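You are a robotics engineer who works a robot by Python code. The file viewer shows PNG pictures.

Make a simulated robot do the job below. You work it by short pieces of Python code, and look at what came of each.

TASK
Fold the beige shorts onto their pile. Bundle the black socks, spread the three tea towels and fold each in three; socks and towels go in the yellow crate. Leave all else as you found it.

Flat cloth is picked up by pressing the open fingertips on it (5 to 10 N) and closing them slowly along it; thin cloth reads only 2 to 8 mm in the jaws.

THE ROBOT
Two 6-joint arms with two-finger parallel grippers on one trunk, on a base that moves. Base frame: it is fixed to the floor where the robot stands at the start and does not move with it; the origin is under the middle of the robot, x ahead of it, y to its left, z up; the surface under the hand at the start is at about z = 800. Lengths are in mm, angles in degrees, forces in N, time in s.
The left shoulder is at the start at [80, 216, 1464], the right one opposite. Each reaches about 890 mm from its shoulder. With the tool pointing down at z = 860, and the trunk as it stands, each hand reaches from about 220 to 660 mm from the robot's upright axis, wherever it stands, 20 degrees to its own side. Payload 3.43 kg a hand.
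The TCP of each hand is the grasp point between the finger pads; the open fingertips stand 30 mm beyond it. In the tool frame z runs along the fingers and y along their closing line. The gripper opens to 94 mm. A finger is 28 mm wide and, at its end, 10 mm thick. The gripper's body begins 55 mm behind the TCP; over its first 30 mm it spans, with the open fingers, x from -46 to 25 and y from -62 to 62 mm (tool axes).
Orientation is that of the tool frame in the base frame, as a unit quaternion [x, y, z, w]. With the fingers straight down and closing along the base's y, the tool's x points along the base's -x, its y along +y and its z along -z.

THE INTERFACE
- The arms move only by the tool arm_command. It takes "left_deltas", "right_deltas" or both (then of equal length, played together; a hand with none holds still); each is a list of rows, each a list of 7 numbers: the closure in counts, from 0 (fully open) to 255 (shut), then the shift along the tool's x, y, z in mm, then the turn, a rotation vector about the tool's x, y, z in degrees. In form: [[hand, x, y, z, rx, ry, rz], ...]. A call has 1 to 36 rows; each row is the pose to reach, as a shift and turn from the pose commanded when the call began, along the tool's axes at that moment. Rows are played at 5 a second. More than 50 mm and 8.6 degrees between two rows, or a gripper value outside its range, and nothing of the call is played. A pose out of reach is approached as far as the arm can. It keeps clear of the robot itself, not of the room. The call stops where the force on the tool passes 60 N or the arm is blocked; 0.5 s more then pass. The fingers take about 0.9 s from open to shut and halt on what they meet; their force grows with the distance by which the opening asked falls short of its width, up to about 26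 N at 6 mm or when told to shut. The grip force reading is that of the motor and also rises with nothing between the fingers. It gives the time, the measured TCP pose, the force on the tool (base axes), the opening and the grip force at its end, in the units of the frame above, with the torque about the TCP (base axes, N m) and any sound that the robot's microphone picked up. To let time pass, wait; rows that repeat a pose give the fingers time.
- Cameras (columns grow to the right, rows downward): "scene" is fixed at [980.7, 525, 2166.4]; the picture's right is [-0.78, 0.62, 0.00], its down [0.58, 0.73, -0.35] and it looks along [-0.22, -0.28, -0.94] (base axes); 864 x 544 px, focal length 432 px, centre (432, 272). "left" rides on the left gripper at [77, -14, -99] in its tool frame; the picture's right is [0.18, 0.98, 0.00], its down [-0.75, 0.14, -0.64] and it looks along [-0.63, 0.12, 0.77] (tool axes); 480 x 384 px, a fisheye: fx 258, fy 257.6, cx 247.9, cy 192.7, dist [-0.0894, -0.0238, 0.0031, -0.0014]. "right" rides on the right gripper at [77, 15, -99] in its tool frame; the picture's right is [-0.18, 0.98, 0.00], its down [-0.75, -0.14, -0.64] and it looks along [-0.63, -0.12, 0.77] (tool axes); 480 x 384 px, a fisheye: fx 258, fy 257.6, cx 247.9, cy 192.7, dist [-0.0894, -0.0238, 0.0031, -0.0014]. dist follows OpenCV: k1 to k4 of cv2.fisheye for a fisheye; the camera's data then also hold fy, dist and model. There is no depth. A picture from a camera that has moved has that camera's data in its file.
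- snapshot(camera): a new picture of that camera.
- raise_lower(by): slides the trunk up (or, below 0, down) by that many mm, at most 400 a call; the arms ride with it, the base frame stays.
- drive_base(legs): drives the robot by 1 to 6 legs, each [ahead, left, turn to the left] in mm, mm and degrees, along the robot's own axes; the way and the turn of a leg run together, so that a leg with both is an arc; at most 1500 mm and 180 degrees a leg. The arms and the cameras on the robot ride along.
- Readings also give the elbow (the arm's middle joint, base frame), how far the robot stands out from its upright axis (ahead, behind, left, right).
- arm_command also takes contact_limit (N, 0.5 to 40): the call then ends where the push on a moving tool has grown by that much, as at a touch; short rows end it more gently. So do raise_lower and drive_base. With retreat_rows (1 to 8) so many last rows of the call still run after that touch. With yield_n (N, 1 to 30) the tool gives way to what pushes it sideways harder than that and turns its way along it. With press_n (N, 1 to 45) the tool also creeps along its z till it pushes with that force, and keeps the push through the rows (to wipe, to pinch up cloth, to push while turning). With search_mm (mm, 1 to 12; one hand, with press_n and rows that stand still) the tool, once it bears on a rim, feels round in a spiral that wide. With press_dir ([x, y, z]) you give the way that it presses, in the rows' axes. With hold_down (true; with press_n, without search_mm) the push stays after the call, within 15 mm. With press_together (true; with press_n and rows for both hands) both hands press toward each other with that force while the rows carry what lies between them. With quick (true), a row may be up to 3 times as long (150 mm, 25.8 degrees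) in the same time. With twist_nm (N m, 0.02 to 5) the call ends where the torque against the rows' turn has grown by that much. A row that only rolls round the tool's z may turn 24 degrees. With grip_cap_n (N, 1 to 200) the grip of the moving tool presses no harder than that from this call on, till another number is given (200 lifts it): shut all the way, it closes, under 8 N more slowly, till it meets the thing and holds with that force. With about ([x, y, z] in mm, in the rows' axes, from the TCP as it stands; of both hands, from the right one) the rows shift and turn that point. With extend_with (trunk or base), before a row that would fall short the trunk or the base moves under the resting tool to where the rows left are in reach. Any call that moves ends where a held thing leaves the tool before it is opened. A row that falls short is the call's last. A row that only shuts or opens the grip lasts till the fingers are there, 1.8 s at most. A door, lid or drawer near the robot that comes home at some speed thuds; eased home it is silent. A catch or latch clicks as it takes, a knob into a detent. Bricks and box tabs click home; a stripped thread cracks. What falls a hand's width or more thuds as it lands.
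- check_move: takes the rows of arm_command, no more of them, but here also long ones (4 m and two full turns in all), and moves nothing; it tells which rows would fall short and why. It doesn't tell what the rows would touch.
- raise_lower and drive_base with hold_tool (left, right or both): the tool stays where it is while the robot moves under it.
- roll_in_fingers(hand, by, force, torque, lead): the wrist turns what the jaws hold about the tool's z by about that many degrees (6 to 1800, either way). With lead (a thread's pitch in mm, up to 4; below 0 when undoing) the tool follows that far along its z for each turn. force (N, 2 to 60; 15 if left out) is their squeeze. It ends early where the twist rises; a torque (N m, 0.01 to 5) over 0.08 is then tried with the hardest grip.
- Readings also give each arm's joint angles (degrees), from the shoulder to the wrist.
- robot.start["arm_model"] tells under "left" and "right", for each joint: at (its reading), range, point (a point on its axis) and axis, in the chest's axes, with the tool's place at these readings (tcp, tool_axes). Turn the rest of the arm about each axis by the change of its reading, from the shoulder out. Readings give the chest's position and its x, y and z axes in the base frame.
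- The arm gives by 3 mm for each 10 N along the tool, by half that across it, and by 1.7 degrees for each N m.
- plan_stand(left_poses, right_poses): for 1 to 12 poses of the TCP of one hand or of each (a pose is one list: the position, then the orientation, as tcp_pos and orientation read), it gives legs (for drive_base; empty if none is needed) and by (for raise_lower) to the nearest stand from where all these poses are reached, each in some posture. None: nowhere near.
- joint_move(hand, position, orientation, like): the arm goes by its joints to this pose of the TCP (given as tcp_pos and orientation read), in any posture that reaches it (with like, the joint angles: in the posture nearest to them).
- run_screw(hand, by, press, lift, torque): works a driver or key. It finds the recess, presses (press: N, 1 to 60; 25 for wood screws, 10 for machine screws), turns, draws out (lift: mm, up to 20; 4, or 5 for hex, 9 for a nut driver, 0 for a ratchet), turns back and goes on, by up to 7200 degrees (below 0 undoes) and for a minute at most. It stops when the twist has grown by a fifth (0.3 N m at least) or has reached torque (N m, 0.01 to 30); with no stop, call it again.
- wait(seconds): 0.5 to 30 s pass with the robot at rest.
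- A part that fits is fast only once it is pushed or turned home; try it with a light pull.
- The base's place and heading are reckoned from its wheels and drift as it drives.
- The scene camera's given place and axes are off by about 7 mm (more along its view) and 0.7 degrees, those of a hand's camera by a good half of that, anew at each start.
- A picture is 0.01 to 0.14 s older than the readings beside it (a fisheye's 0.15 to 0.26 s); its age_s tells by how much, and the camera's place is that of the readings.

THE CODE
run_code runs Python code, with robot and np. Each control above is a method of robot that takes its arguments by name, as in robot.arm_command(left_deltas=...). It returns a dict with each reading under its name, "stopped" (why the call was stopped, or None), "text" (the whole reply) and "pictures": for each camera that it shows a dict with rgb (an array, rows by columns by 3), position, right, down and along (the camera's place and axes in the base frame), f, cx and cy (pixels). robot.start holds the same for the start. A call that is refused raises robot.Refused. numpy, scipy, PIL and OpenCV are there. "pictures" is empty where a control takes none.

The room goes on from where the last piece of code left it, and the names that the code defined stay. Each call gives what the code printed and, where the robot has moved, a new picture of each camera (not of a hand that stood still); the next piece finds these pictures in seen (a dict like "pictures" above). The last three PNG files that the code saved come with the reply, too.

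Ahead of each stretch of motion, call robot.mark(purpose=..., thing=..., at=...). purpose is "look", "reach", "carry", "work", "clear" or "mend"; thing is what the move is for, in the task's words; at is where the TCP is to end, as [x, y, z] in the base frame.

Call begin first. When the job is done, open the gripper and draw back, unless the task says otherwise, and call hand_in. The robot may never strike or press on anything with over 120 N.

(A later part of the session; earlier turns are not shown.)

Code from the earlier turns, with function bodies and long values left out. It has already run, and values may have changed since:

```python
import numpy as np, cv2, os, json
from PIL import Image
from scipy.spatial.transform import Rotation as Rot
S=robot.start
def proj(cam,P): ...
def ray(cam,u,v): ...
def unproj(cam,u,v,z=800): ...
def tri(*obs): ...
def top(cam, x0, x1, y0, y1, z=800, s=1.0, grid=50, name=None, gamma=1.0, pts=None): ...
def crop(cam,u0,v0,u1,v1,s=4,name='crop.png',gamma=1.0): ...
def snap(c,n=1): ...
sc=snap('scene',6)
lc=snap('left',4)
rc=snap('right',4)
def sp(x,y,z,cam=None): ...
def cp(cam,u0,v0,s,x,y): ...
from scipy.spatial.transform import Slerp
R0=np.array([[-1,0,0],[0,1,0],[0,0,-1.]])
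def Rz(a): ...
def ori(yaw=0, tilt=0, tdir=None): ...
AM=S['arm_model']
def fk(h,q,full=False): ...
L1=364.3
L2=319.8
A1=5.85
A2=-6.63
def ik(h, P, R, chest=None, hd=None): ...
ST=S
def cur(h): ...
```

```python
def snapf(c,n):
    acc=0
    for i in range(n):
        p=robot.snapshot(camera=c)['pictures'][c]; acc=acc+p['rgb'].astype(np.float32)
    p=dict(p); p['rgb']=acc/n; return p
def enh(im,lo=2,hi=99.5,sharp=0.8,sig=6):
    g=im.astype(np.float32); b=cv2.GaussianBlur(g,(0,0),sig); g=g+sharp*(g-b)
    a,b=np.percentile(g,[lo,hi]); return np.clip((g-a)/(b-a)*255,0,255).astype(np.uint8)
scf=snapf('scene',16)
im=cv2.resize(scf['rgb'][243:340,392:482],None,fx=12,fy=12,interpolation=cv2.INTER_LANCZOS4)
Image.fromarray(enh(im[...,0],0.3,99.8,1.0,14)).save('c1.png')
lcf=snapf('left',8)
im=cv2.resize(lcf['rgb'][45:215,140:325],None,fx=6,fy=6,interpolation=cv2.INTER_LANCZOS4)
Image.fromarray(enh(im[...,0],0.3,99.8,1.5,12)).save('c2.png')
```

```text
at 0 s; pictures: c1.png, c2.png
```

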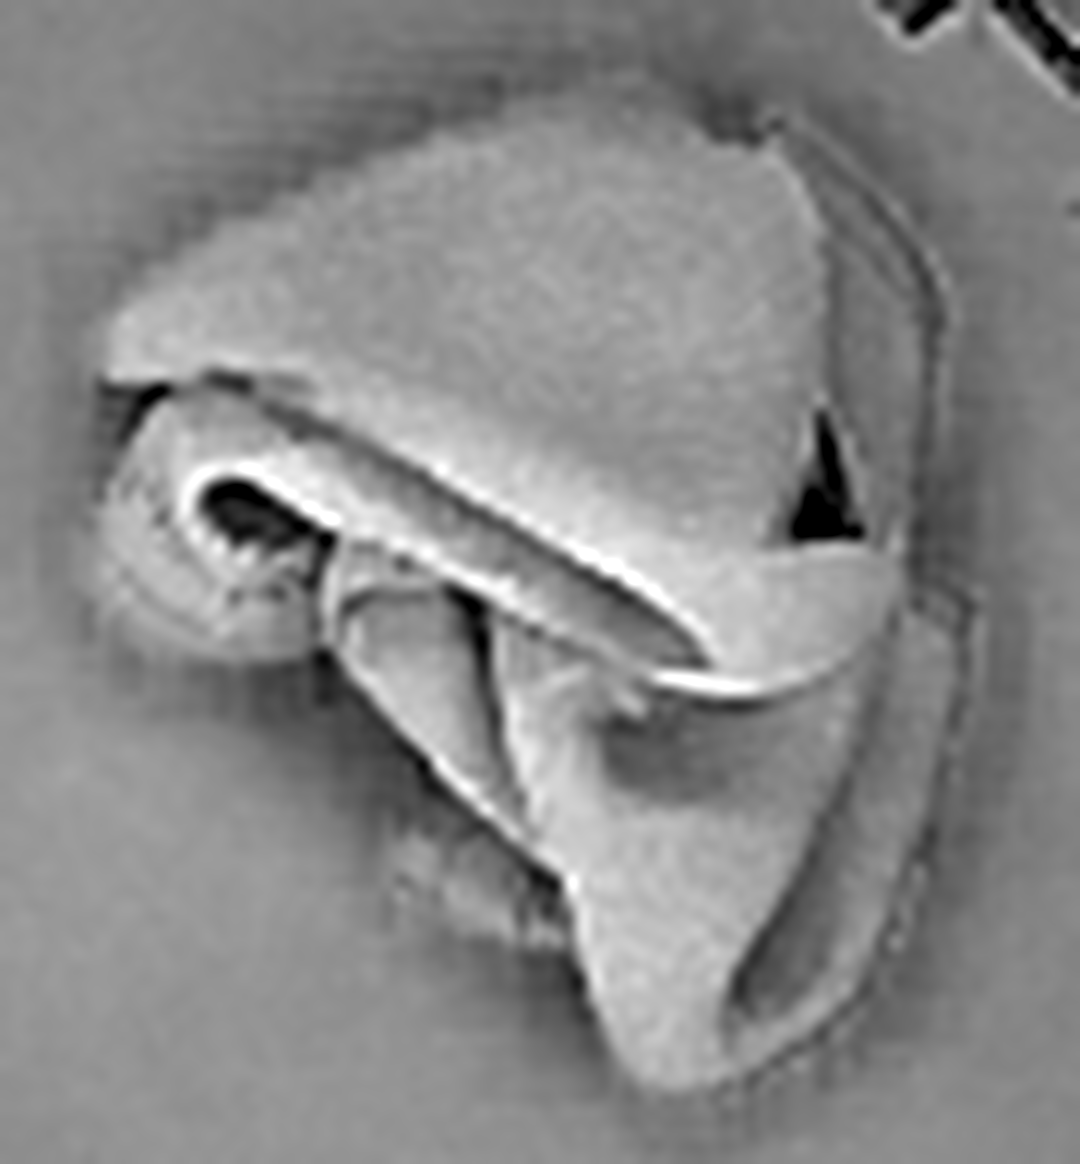

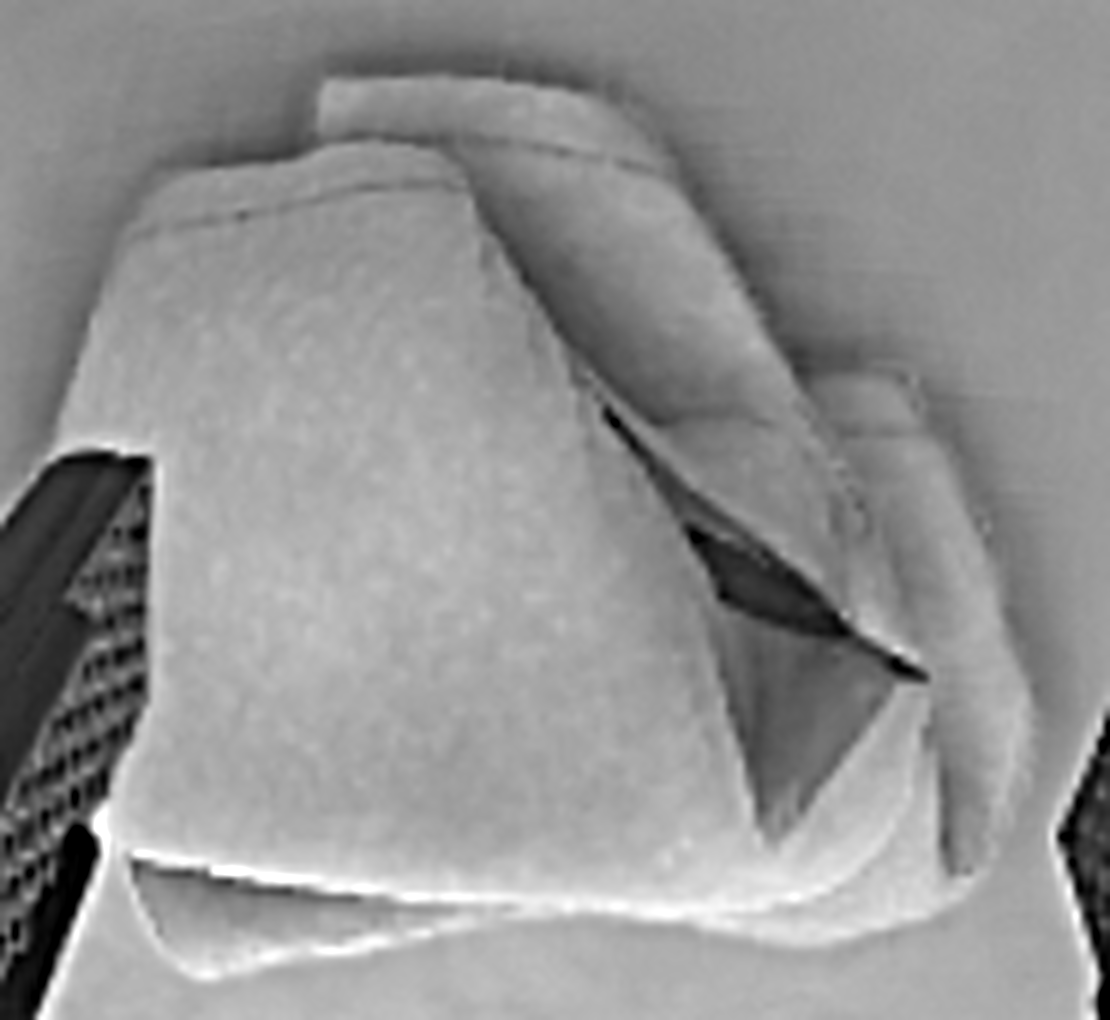

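```python
crop(sc,430,0,720,290,4,'c1.png',gamma=0.8)
qd=[0,1,0,0]
for x in (700,800,900,1000,1100):
    r=robot.plan_stand(left_poses=[[x,330,830]+qd,[450,330,830]+qd],right_poses=[[x,-70,830]+qd,[450,-70,830]+qd])
    print(x,{k:v for k,v in r.items() if k not in('pictures',)})
```

```text
700 {'stopped': None, 'text': 'legs: [[225.0, 75.0, 0.0]]\nby: -100.0', 'legs': [[225.0, 75.0, 0.0]], 'by': -100.0}
800 {'stopped': None, 'text': 'legs: [[225.0, 150.0, 0.0]]\nby: -200.0', 'legs': [[225.0, 150.0, 0.0]], 'by': -200.0}
900 {'stopped': None, 'text': 'legs: [[225.0, 150.0, 0.0]]\nby: -200.0', 'legs': [[225.0, 150.0, 0.0]], 'by': -200.0}
1000 {'stopped': None, 'text': 'legs: None\nby: None', 'legs': None, 'by': None}
1100 {'stopped': None, 'text': 'legs: None\nby: None', 'legs': None, 'by': None}
at 0 s; pictures: scene, c1.png
```

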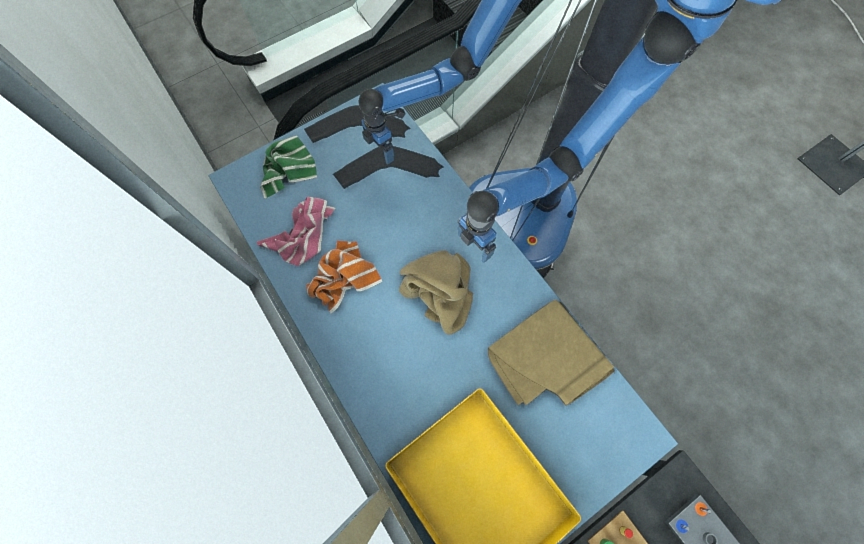

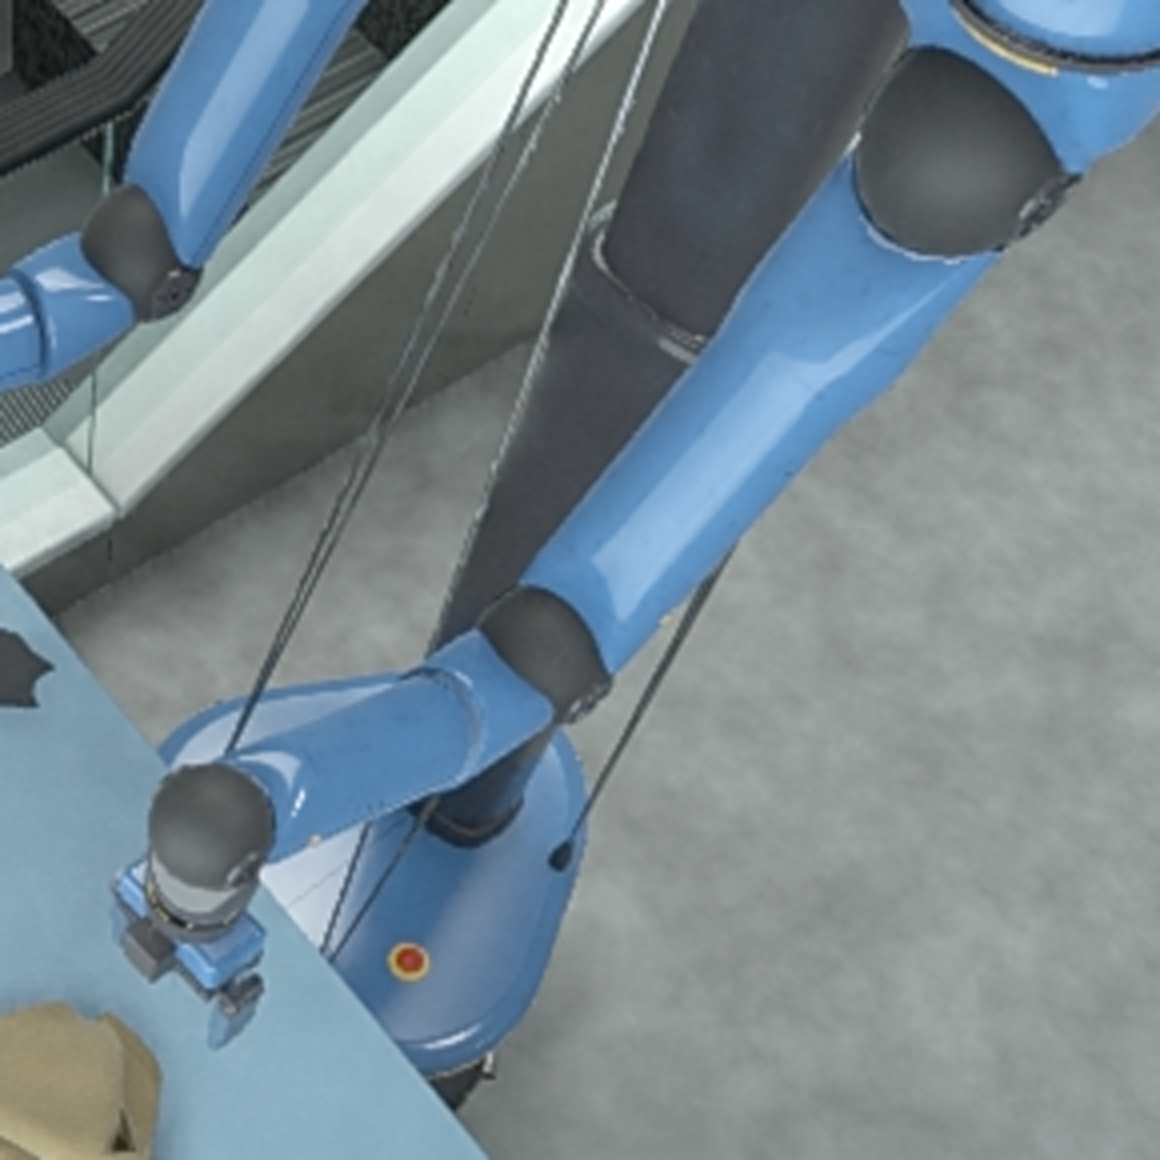

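```python
from scipy.interpolate import PchipInterpolator
GR={'left':0,'right':0}
def gc(mm): return float(np.clip(255*(1-mm/94.),0,255))
def upd(r,quiet=False):
    global ST
    ST={**ST,**{k:v for k,v in r.items() if k!='pictures'}}
    if not quiet: show()
    return r
def show():
    s='t=%.1f stop=%s base=%s chestz=%.0f'%(ST['clock'],ST.get('stopped'),ST['robot x, y, heading'],ST['chest position'][2])
    for h in ('left','right'):
        P,R=cur(h); s+='\n  %s %s z=%s y=%s F=%s gap=%.1f gf=%.1f q=%s'%(h[0].upper(),P.round(1),R[:,2].round(2),R[:,1].round(2),ST[h+'_force'],ST[h+'_finger_gap'],ST[h+'_grasp_force'],np.round(ST[h+'_joint angles']).astype(int))
    print(s)
    ex=[l for l in ST['text'].split('\n') if not any(l.startswith(k) for k in ('clock','left_','right_','trunk travel','robot x','stands out','chest '))]
    if ex: print('  >',' | '.join(ex))
def plan(L=None,R=None,v=42,w=7.5,ease=True,start=None):
    W={h:x for h,x in (('left',L),('right',R)) if x}
    n=len(next(iter(W.values()))); K={}
    for h,wp in W.items():
        assert len(wp)==n
        P,Q=cur(h) if not start else start[h][:2]; g=GR[h] if not start else start[h][2]; ks=[(P,Q,g)]
        for x in wp:
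            x=list(x)+[None]*(3-len(x))
            P=P if x[0] is None else np.array(x[0],float); Q=Q if x[1] is None else x[1]; g=g if x[2] is None else gc(x[2]); ks.append((P,Q,g))
        K[h]=ks
    vs=v if np.ndim(v) else [v]*n
    T=[0]
    for i in range(n):
        d=0.5
        for h,ks in K.items():
            d=max(d,np.linalg.norm(ks[i+1][0]-ks[i][0])/vs[i],np.degrees(Rot.from_matrix(ks[i][1].T@ks[i+1][1]).magnitude())/w,abs(ks[i+1][2]-ks[i][2])/60)
        T.append(T[-1]+d)
    T=np.array(T); N=int(np.ceil(T[-1]+(1.5 if ease else 0)))
    while True:
        wt=np.ones(N)
        if ease and N>=4: wt[0]=wt[-1]=0.4; wt[1]=wt[-2]=0.85
        t=np.minimum(np.cumsum(wt)/wt.sum()*T[-1],T[-1]); out={}; ok=True
        for h,ks in K.items():
            Ps=PchipInterpolator(T,np.array([k[0] for k in ks]))(t) if n>1 else ks[0][0]+np.outer(t/T[-1],ks[1][0]-ks[0][0])
            Qs=Slerp(T,Rot.from_matrix([k[1] for k in ks]))(t).as_matrix(); gs=np.interp(t,T,[k[2] for k in ks])
            out[h]=list(zip(Ps,Qs,gs)); pp,pq=ks[0][:2]
            for p,q,g in out[h]:
                if np.linalg.norm(p-pp)>48.5 or np.degrees(Rot.from_matrix(pq.T@q).magnitude())>8.2: ok=False
                pp,pq=p,q
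        if ok: return out
        N+=1
def rows(h,seq,base=None):
    P,Q=base or cur(h)
    return [[float(round(g)),*(Q.T@(p-P)).round(2).tolist(),*np.degrees(Rot.from_matrix(Q.T@q).as_rotvec()).round(2).tolist()] for p,q,g in seq]
def chk(out,chest=None,verbose=True):
    ok=True
    for h,seq in out.items():
        for i,(p,q,g) in enumerate(seq):
            k=ik(h,p,q,chest)
            if not k['ok']:
                ok=False
                if verbose: print('  ik',h,i,p.round(),k)
    return ok
def rchk(out):
    N=len(next(iter(out.values()))); idx=list(range(N)) if N<=36 else sorted(set(np.linspace(0,N-1,36).round().astype(int)))
    r=robot.check_move(**{h+'_deltas':rows(h,[s[i] for i in idx]) for h,s in out.items()}); print('check(%d rows):'%N,r['text']); return r
def play(out,quiet=False,**kw):
    N=len(next(iter(out.values()))); nc=int(np.ceil(N/36)); m=int(np.ceil(N/nc))
    for i in range(0,N,m):
        r=robot.arm_command(**{h+'_deltas':rows(h,s[i:i+m]) for h,s in out.items()},**kw)
        for h,s in out.items(): GR[h]=float(round(s[i:i+m][-1][2]))
        upd(r,True)
        if r['stopped']: break
    if not quiet or r['stopped']: show()
    return r
def go(L=None,R=None,v=42,w=7.5,ease=True,force=False,quiet=False,**kw):
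    out=plan(L,R,v,w,ease)
    if not chk(out) and not force: raise RuntimeError('ik')
    return play(out,quiet,**kw)
def mark(p,t,at): robot.mark(purpose=p,thing=t,at=[float(round(x)) for x in at])
def drive_to(x,y,**kw):
    bx,by,hd=ST['robot x, y, heading']; d=Rz(hd).T@np.array([x-bx,y-by,0])
    return upd(robot.drive_base(legs=[[float(d[0]),float(d[1]),0.0]],**kw))
mark('reach','beige shorts',[750,330,1046])
r=drive_to(170,130)
```

```text
t=2.9 stop=None base=[171.3, 127.3, 0.0] chestz=1464
  L [ 751.9  328.2 1045.6] z=[ 0.  0. -1.] y=[0. 1. 0.] F=[0.6, -0.5, -0.3] gap=94.0 gf=0.0 q=[  -2   26    0   88    0 -114    2]
  R [ 735.1 -168.8  944.8] z=[ 0.  0. -1.] y=[0. 1. 0.] F=[-0.7, 0.0, 0.3] gap=94.0 gf=0.1 q=[ 10  22   0  76   0 -98 -10]
at 3 s; pictures: scene, right, left
```

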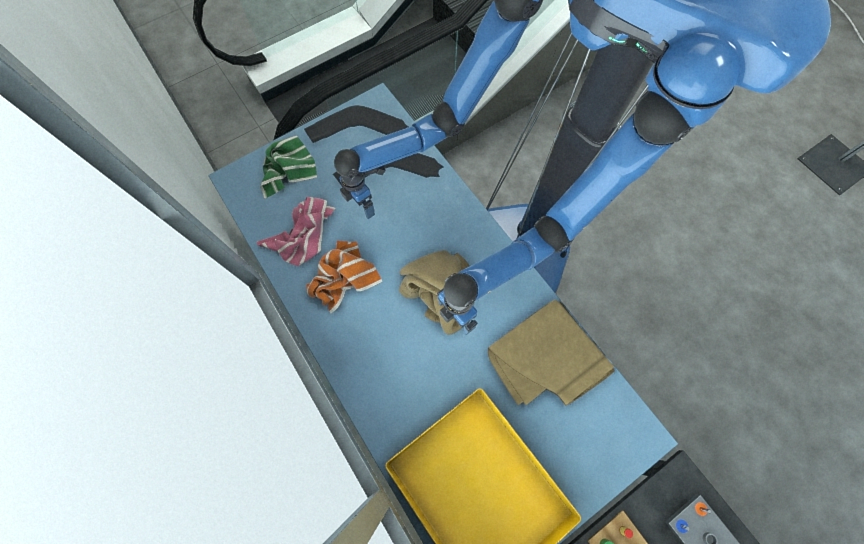

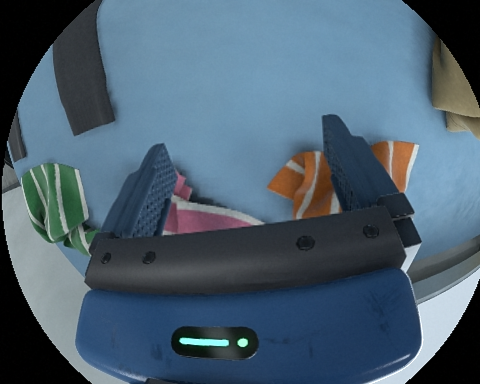

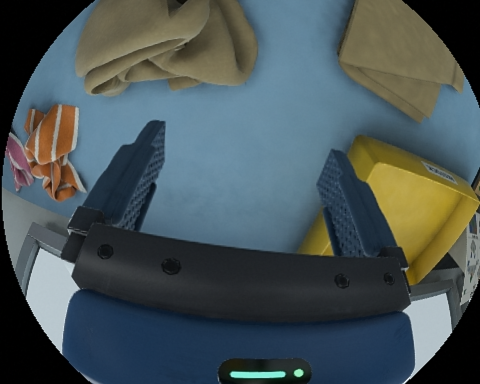

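```python
lc1=snap('left',6); rc1=snap('right',6); sc1=snap('scene',4)
def cropE(cam,u0,v0,u1,v1,s=5,name='c1.png',sharp=0.8):
    im=cv2.resize(np.ascontiguousarray(cam['rgb'][v0:v1,u0:u1]).astype(np.float32),None,fx=s,fy=s,interpolation=cv2.INTER_CUBIC)
    Image.fromarray(enh(im,0.3,99.8,sharp,2.2*s)).save(name)
cropE(lc1,65,0,275,110,6,'c1.png')
cropE(rc1,150,10,480,260,4,'c2.png',0.3)
```

```text
at 3 s; pictures: c1.png, c2.png
```

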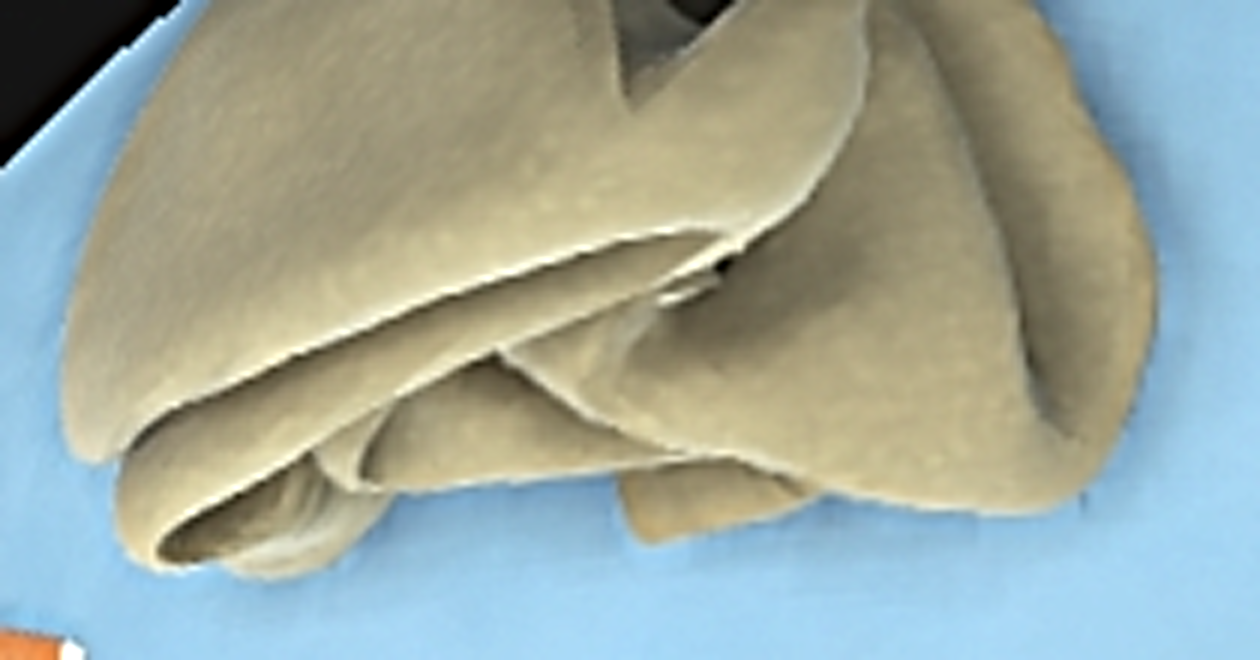

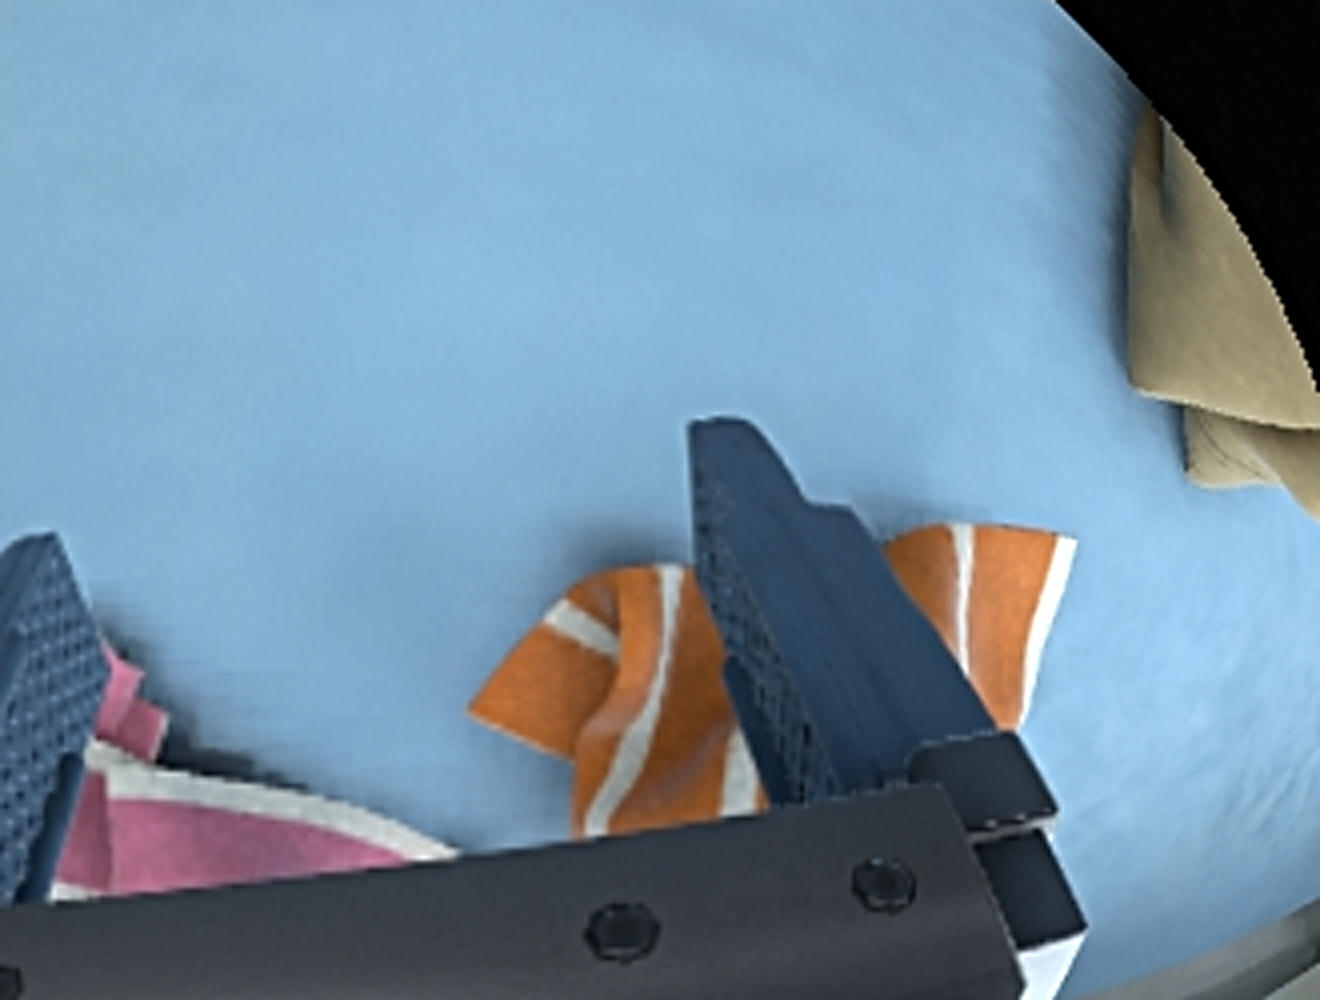

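```python
def c2(x,y): return cp(lc1,65,0,6,x,y)
for n,(a,b) in dict(W1=((650,545),(777,234)),F=((630,105),(640,220)),E=((95,460),(752,65)),loop=((1080,495),(757,322))).items():
    P,e=tri(c2(*a),sp(*b,825)); print(n,P.round(),np.round(e,1), unproj(*c2(*a),805).round())
print(tri(c2(630,105),cp(lc,120,30,5,745,775)))
for a in ((620,480),(815,497),(760,468),(800,490),(385,490),(690,455)): print(a,unproj(*c2(*a),805).round(),unproj(*c2(*a),850).round())
# table points: pile corners
print(tri(cp(lc,340,30,4,352,692),sp(711,633,820)))
for yaw in (-150,-120,30):
  for dz in (0,-50,-100): print(yaw,dz,ik('left',[768,245,830],ori(yaw),chest=np.array([171,127,1464.+dz])))
```

```text
W1 [779. 236. 835.] [0.4 0.4] [789. 228. 805.]
F [674. 252. 953.] [2.7 2.7] [674. 208. 805.]
E [754.  67. 825.] [2.9 2.9] [761.  55. 805.]
loop [758. 324. 831.] [0.9 0.9] [764. 325. 805.]
(array([674.78380787, 242.02508751, 915.54745513]), [np.float64(0.7055219829528644), np.float64(0.705521982952833)])
(620, 480) [772. 219. 805.] [759. 231. 850.]
(815, 497) [773. 266. 805.] [760. 272. 850.]
(760, 468) [767. 252. 805.] [755. 260. 850.]
(800, 490) [772. 262. 805.] [759. 269. 850.]
(385, 490) [776. 155. 805.] [763. 176. 850.]
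(690, 455) [765. 235. 805.] [753. 246. 850.]
(array([716.76806227, 629.52733203, 827.09609623]), [np.float64(5.083298306161743), np.float64(5.083298306161659)])
-150 0 {'q1': -11, 'q2': 39, 'q4': 26, 'roll': 0, 'pitch': -65, 'spin': -139, 'D': 679, 'ok': True}
-150 -50 {'q1': -11, 'q2': 31, 'q4': 50, 'roll': 0, 'pitch': -81, 'spin': -139, 'D': 649, 'ok': True}
-150 -100 {'q1': -11, 'q2': 29, 'q4': 62, 'roll': 0, 'pitch': -91, 'spin': -139, 'D': 621, 'ok': True}
-120 0 {'q1': -11, 'q2': 39, 'q4': 26, 'roll': 0, 'pitch': -65, 'spin': -109, 'D': 679, 'ok': True}
-120 -50 {'q1': -11, 'q2': 31, 'q4': 50, 'roll': 0, 'pitch': -81, 'spin': -109, 'D': 649, 'ok': True}
-120 -100 {'q1': -11, 'q2': 29, 'q4': 62, 'roll': 0, 'pitch': -91, 'spin': -109, 'D': 621, 'ok': True}
30 0 {'q1': -11, 'q2': 39, 'q4': 26, 'roll': 0, 'pitch': -65, 'spin': 41, 'D': 679, 'ok': True}
30 -50 {'q1': -11, 'q2': 31, 'q4': 50, 'roll': 0, 'pitch': -81, 'spin': 41, 'D': 649, 'ok': True}
30 -100 {'q1': -11, 'q2': 29, 'q4': 62, 'roll': 0, 'pitch': -91, 'spin': 41, 'D': 621, 'ok': True}
at 3 s; pictures: none, as the robot has not moved
```

```python
mark('reach','beige shorts',[782,245,925])
upd(robot.raise_lower(by=-50),True)
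out=plan(L=[([790,290,990],ori(-80),75),([782,245,925],ori(-150),50)],w=8)
print(chk(out)); rchk(out)
r=play(out)
```

```text
True
check(21 rows): every row is in reach
t=8.6 stop=None base=[171.2, 127.3, 0.0] chestz=1414
  L [781.8 245.  924.9] z=[-0. -0. -1.] y=[ 0.49 -0.87 -0.  ] F=[-0.1, 0.9, -0.3] gap=51.0 gf=0.2 q=[ -10   31    0   66    0  -98 -140]
  R [ 734.8 -169.4  895.4] z=[ 0. -0. -1.] y=[0. 1. 0.] F=[-0.5, -0.3, 0.9] gap=94.0 gf=0.0 q=[ 10  22   0  76   0 -98 -10]
  > left joints allow a turn about the tool's z of: [30.0, -310.0]
at 9 s; pictures: scene, right, left
```

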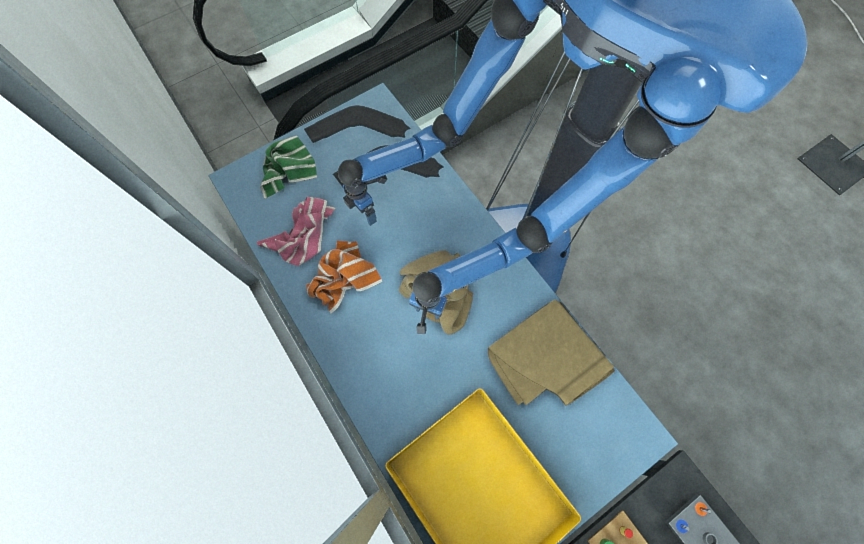

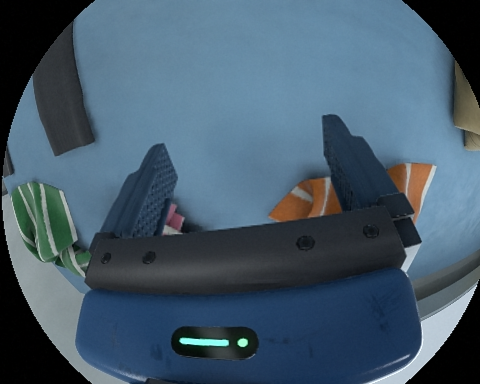

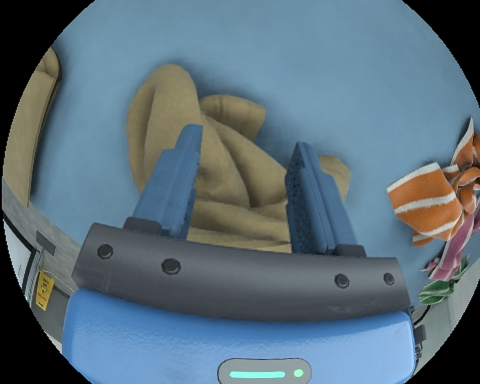

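```python
lc2=snap('left',6)
cropE(lc2,110,50,370,260,5,'c1.png',0.6)
top(lc2,660,840,120,350,z=815,s=5,grid=20,name='top.png')
```

```text
at 9 s; pictures: c1.png, top.png
```

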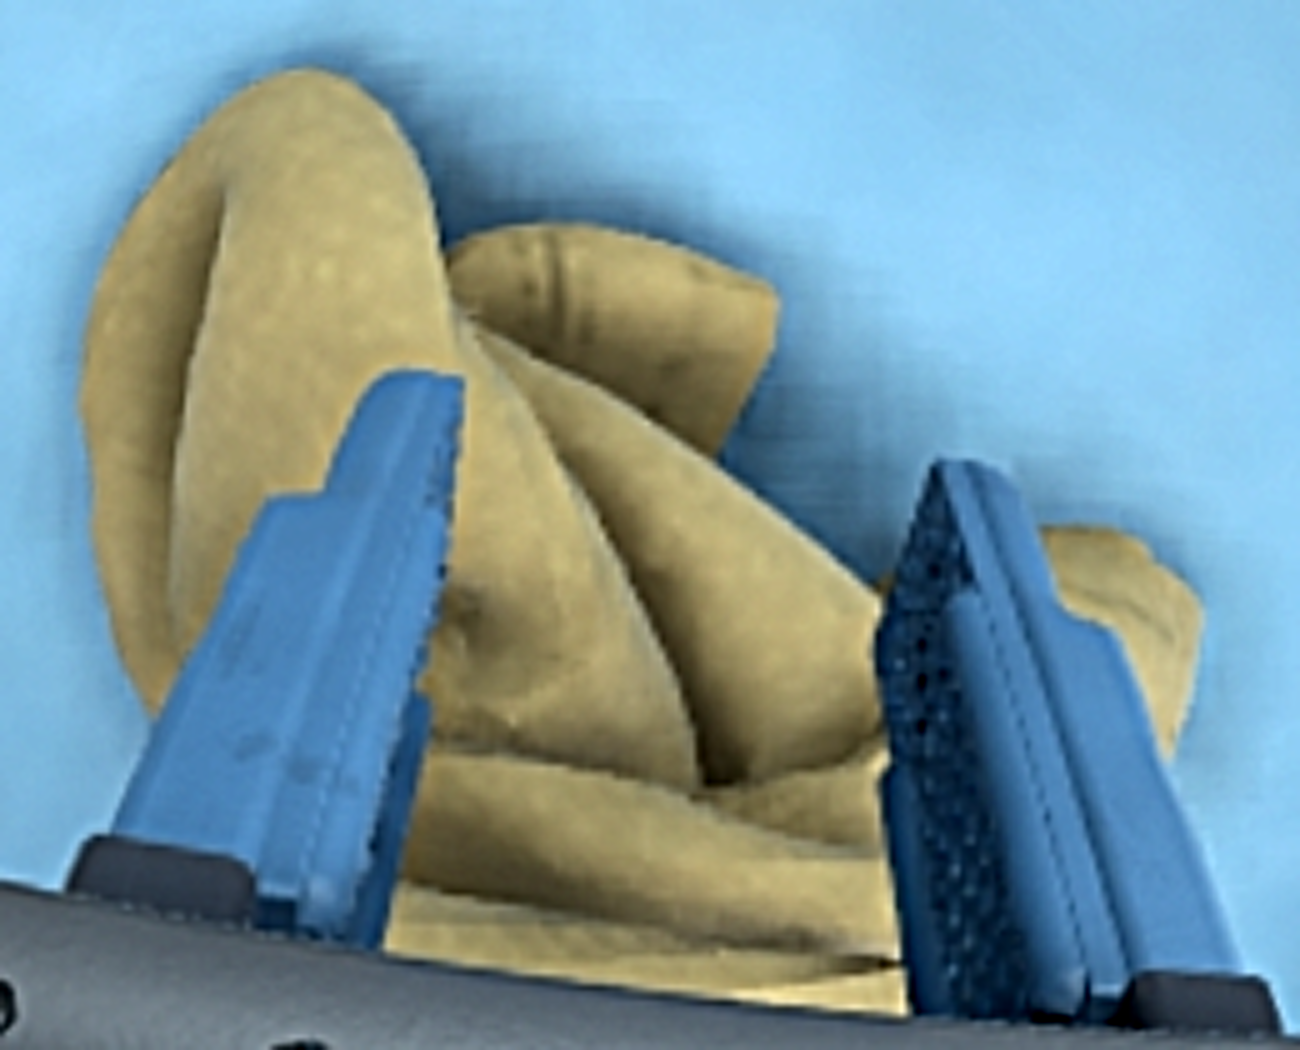

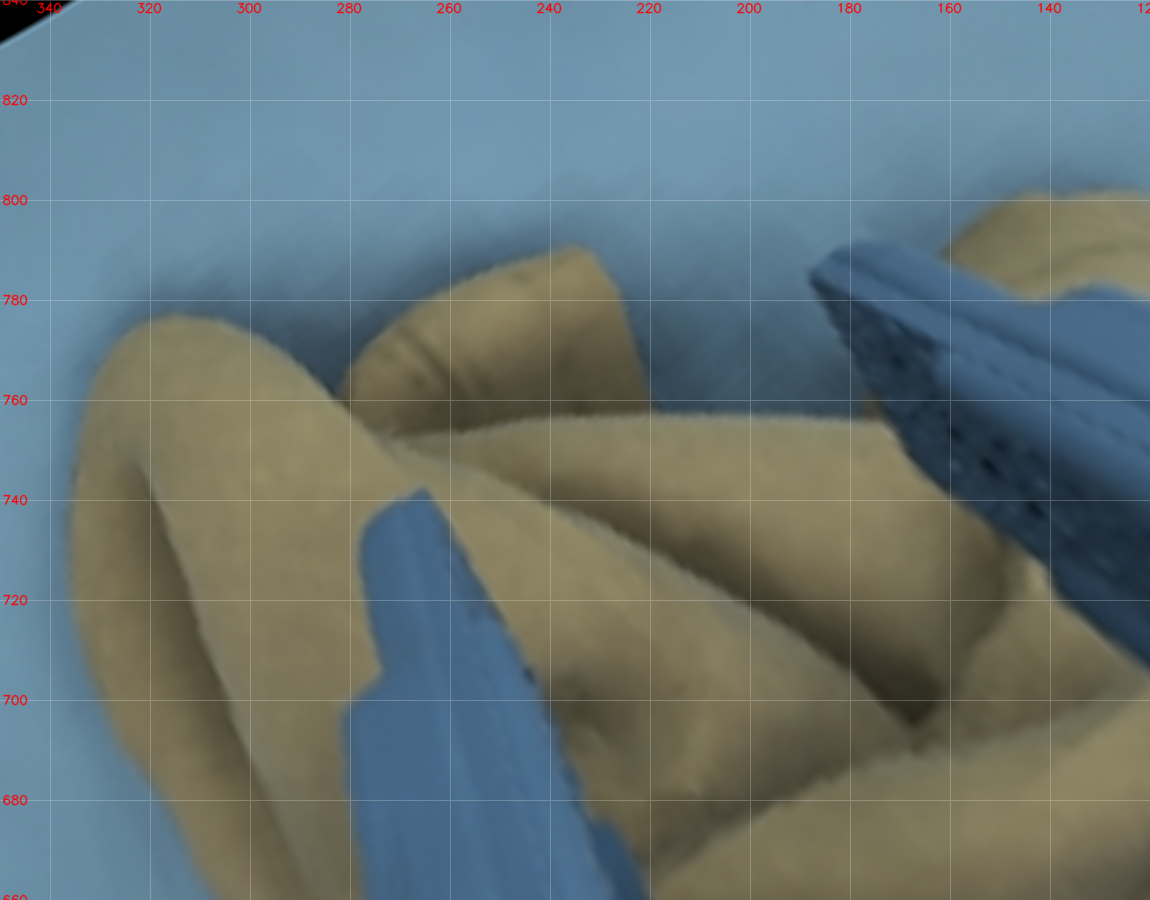

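```python
mark('reach','beige shorts',[776,248,833])
r=go(L=[([779,248,875],ori(-156),40),([776,248,842],ori(-158),38)],v=25)
cropE(snap('left',3),110,20,370,260,4,'c1.png',0.4)
```

```text
t=10.3 stop=None base=[171.2, 127.3, 0.0] chestz=1414
  L [777.2 248.  843.8] z=[ 0.  0. -1.] y=[ 0.38 -0.92  0.  ] F=[0.8, -0.2, 3.8] gap=37.0 gf=0.1 q=[ -10   32    0   51    0  -82 -147]
  R [ 734.5 -169.5  895.2] z=[ 0. -0. -1.] y=[0. 1. 0.] F=[-0.5, -0.4, 0.9] gap=94.0 gf=0.0 q=[ 10  22   0  76   0 -98 -10]
  > left joints allow a turn about the tool's z of: [20.0, -320.0]
at 11 s; pictures: scene, left, c1.png
```

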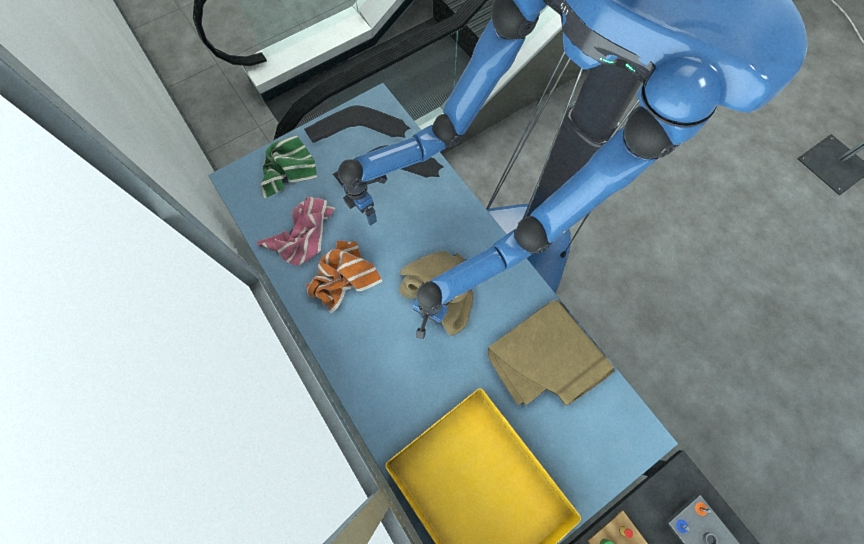

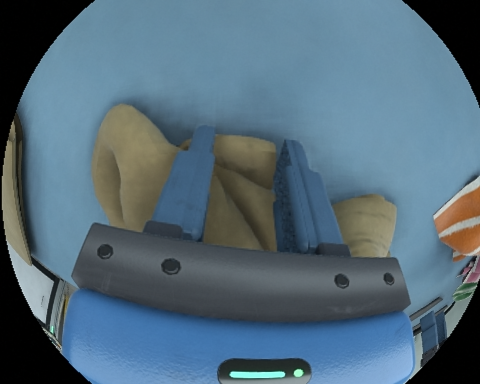

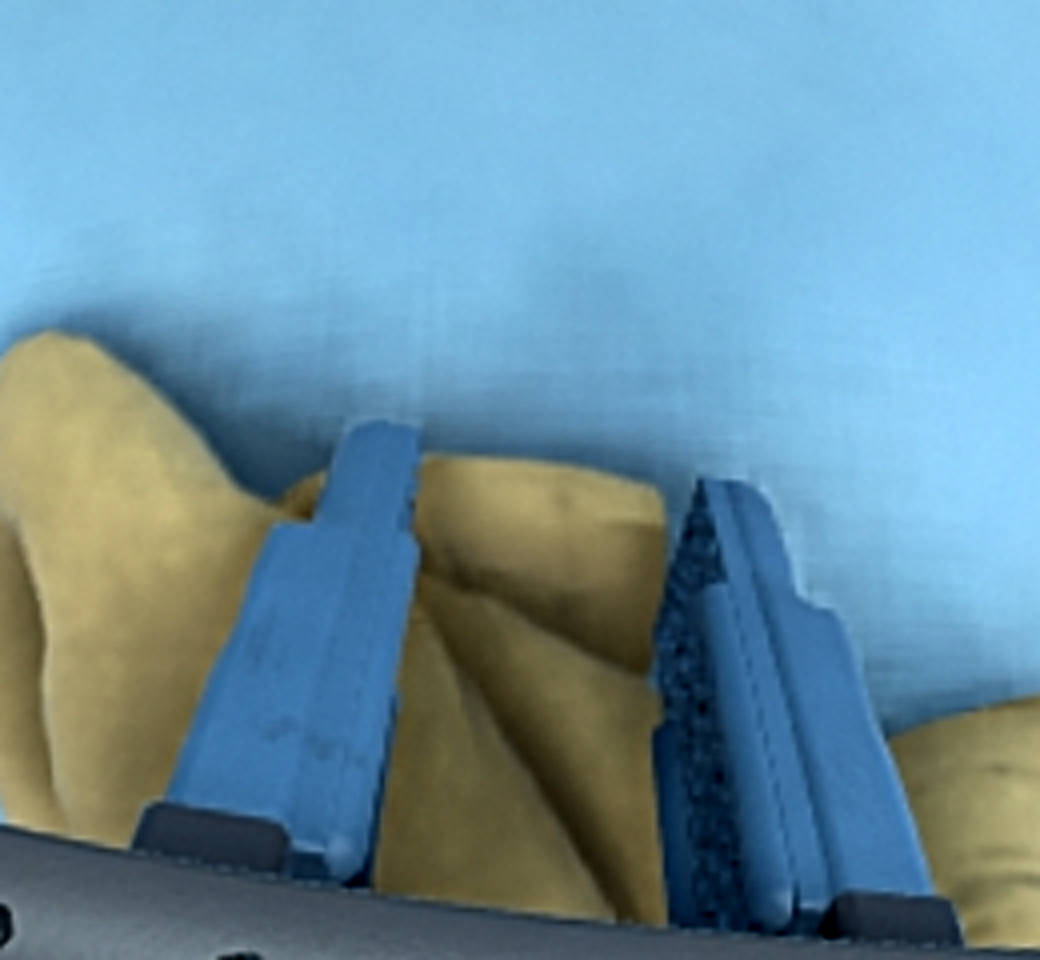

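```python
def pinch(hands,press=6,hold=3,n=7,shift=None):
    kw={}
    for h in hands:
        g0=GR[h]; s=[0,0,0] if not shift or h not in shift else (cur(h)[1].T@np.array(shift[h],float)).round(2).tolist()
        kw[h+'_deltas']=[[g0,*s,0,0,0]]*hold+[[float(round(g0+(255-g0)*(i+1)/n)),*s,0,0,0] for i in range(n)]+[[255,*s,0,0,0]]
    r=robot.arm_command(**kw,press_n=press)
    for h in hands: GR[h]=255
    return upd(r)
mark('reach','beige shorts',[779,249,835])
r=pinch(['left'],6,hold=5,shift={'left':[3,1,0]})
cropE(snap('left',3),110,20,370,260,4,'c1.png',0.4)
```

```text
t=15.4 stop=None base=[171.2, 127.3, 0.0] chestz=1414
  L [779.5 249.3 833.4] z=[ 0.  0. -1.] y=[ 0.38 -0.92 -0.  ] F=[-1.8, 1.4, 6.3] gap=0.0 gf=20.6 q=[ -10   34    0   46    0  -80 -147]
  R [ 734.1 -169.3  895.5] z=[ 0. -0. -1.] y=[0. 1. 0.] F=[-0.1, -0.8, -0.1] gap=94.0 gf=0.0 q=[ 10  22   0  76   0 -98 -10]
  > left joints allow a turn about the tool's z of: [20.0, -320.0]
at 15 s; pictures: scene, left, c1.png
```

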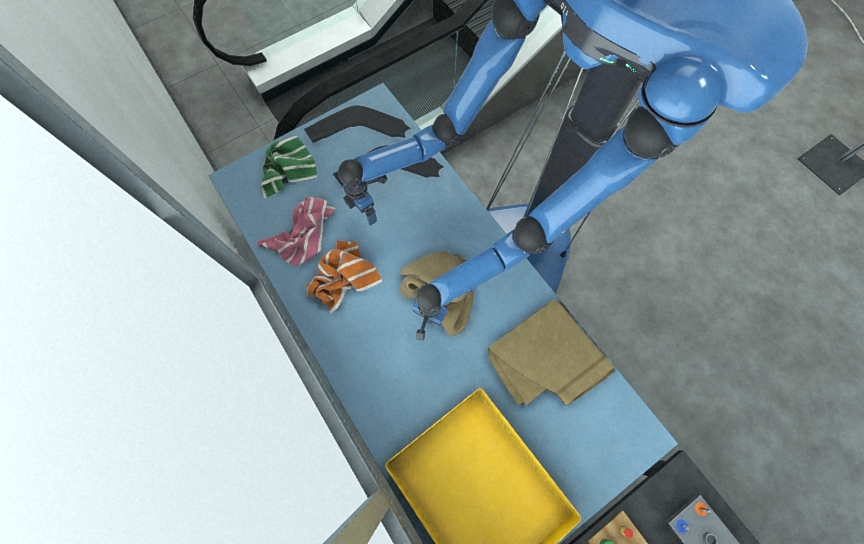

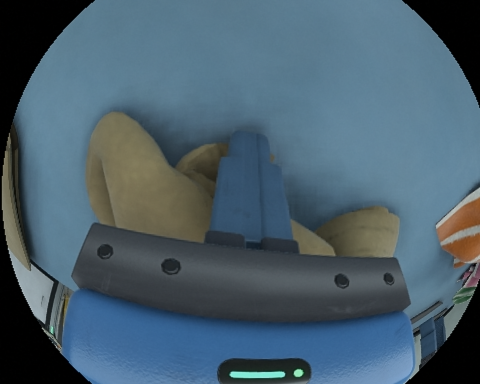

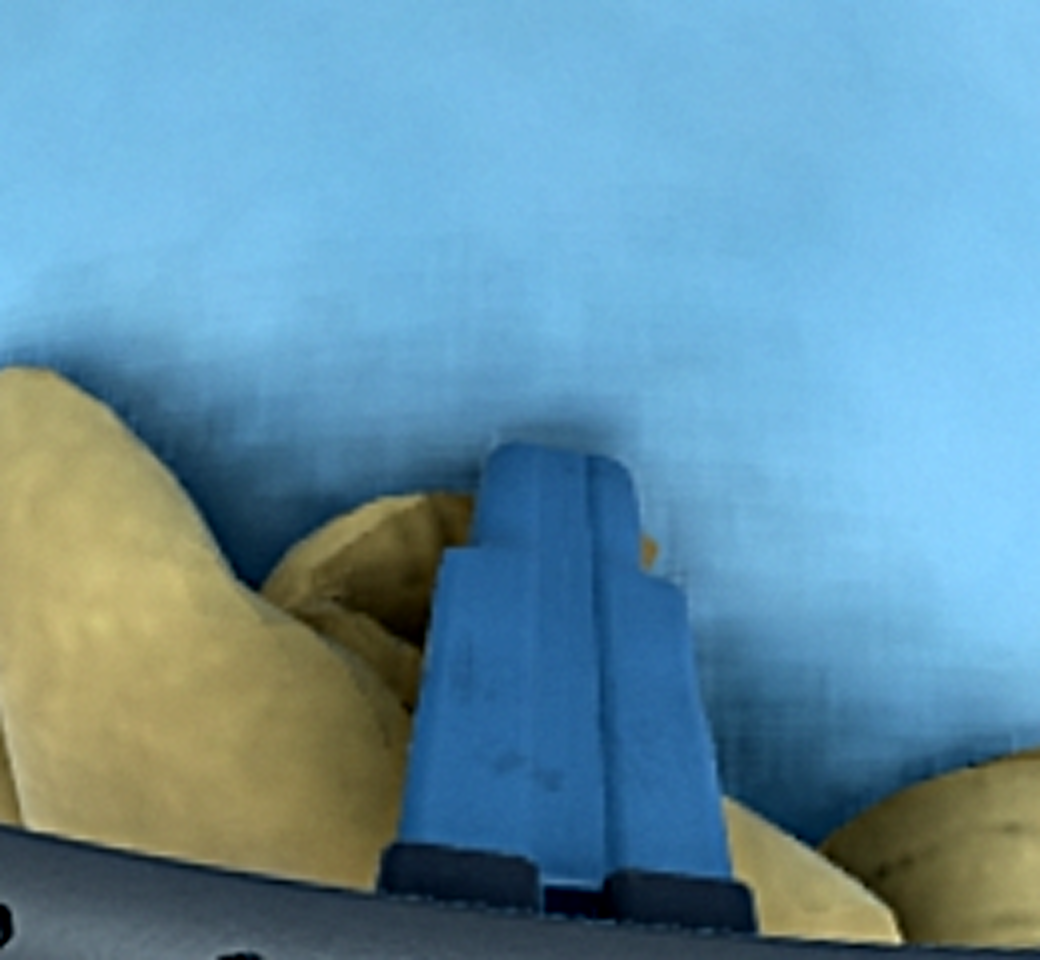

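```python
mark('work','beige shorts',[781,250,875])
r=go(L=[([781,250,875],None,None)],v=15)
cropE(snap('left',3),110,20,370,260,4,'c1.png',0.4)
```

```text
t=16.8 stop=None base=[171.2, 127.3, 0.0] chestz=1414
  L [780.1 250.  872.2] z=[ 0.  0. -1.] y=[ 0.38 -0.92  0.  ] F=[-0.4, 0.6, -0.5] gap=0.0 gf=20.9 q=[ -10   31    0   57    0  -88 -147]
  R [ 734.6 -169.4  895.3] z=[ 0. -0. -1.] y=[0. 1. 0.] F=[0.3, -0.3, 0.8] gap=94.0 gf=0.1 q=[ 10  22   0  76   0 -98 -10]
  > left joints allow a turn about the tool's z of: [20.0, -320.0]
at 17 s; pictures: scene, left, c1.png
```

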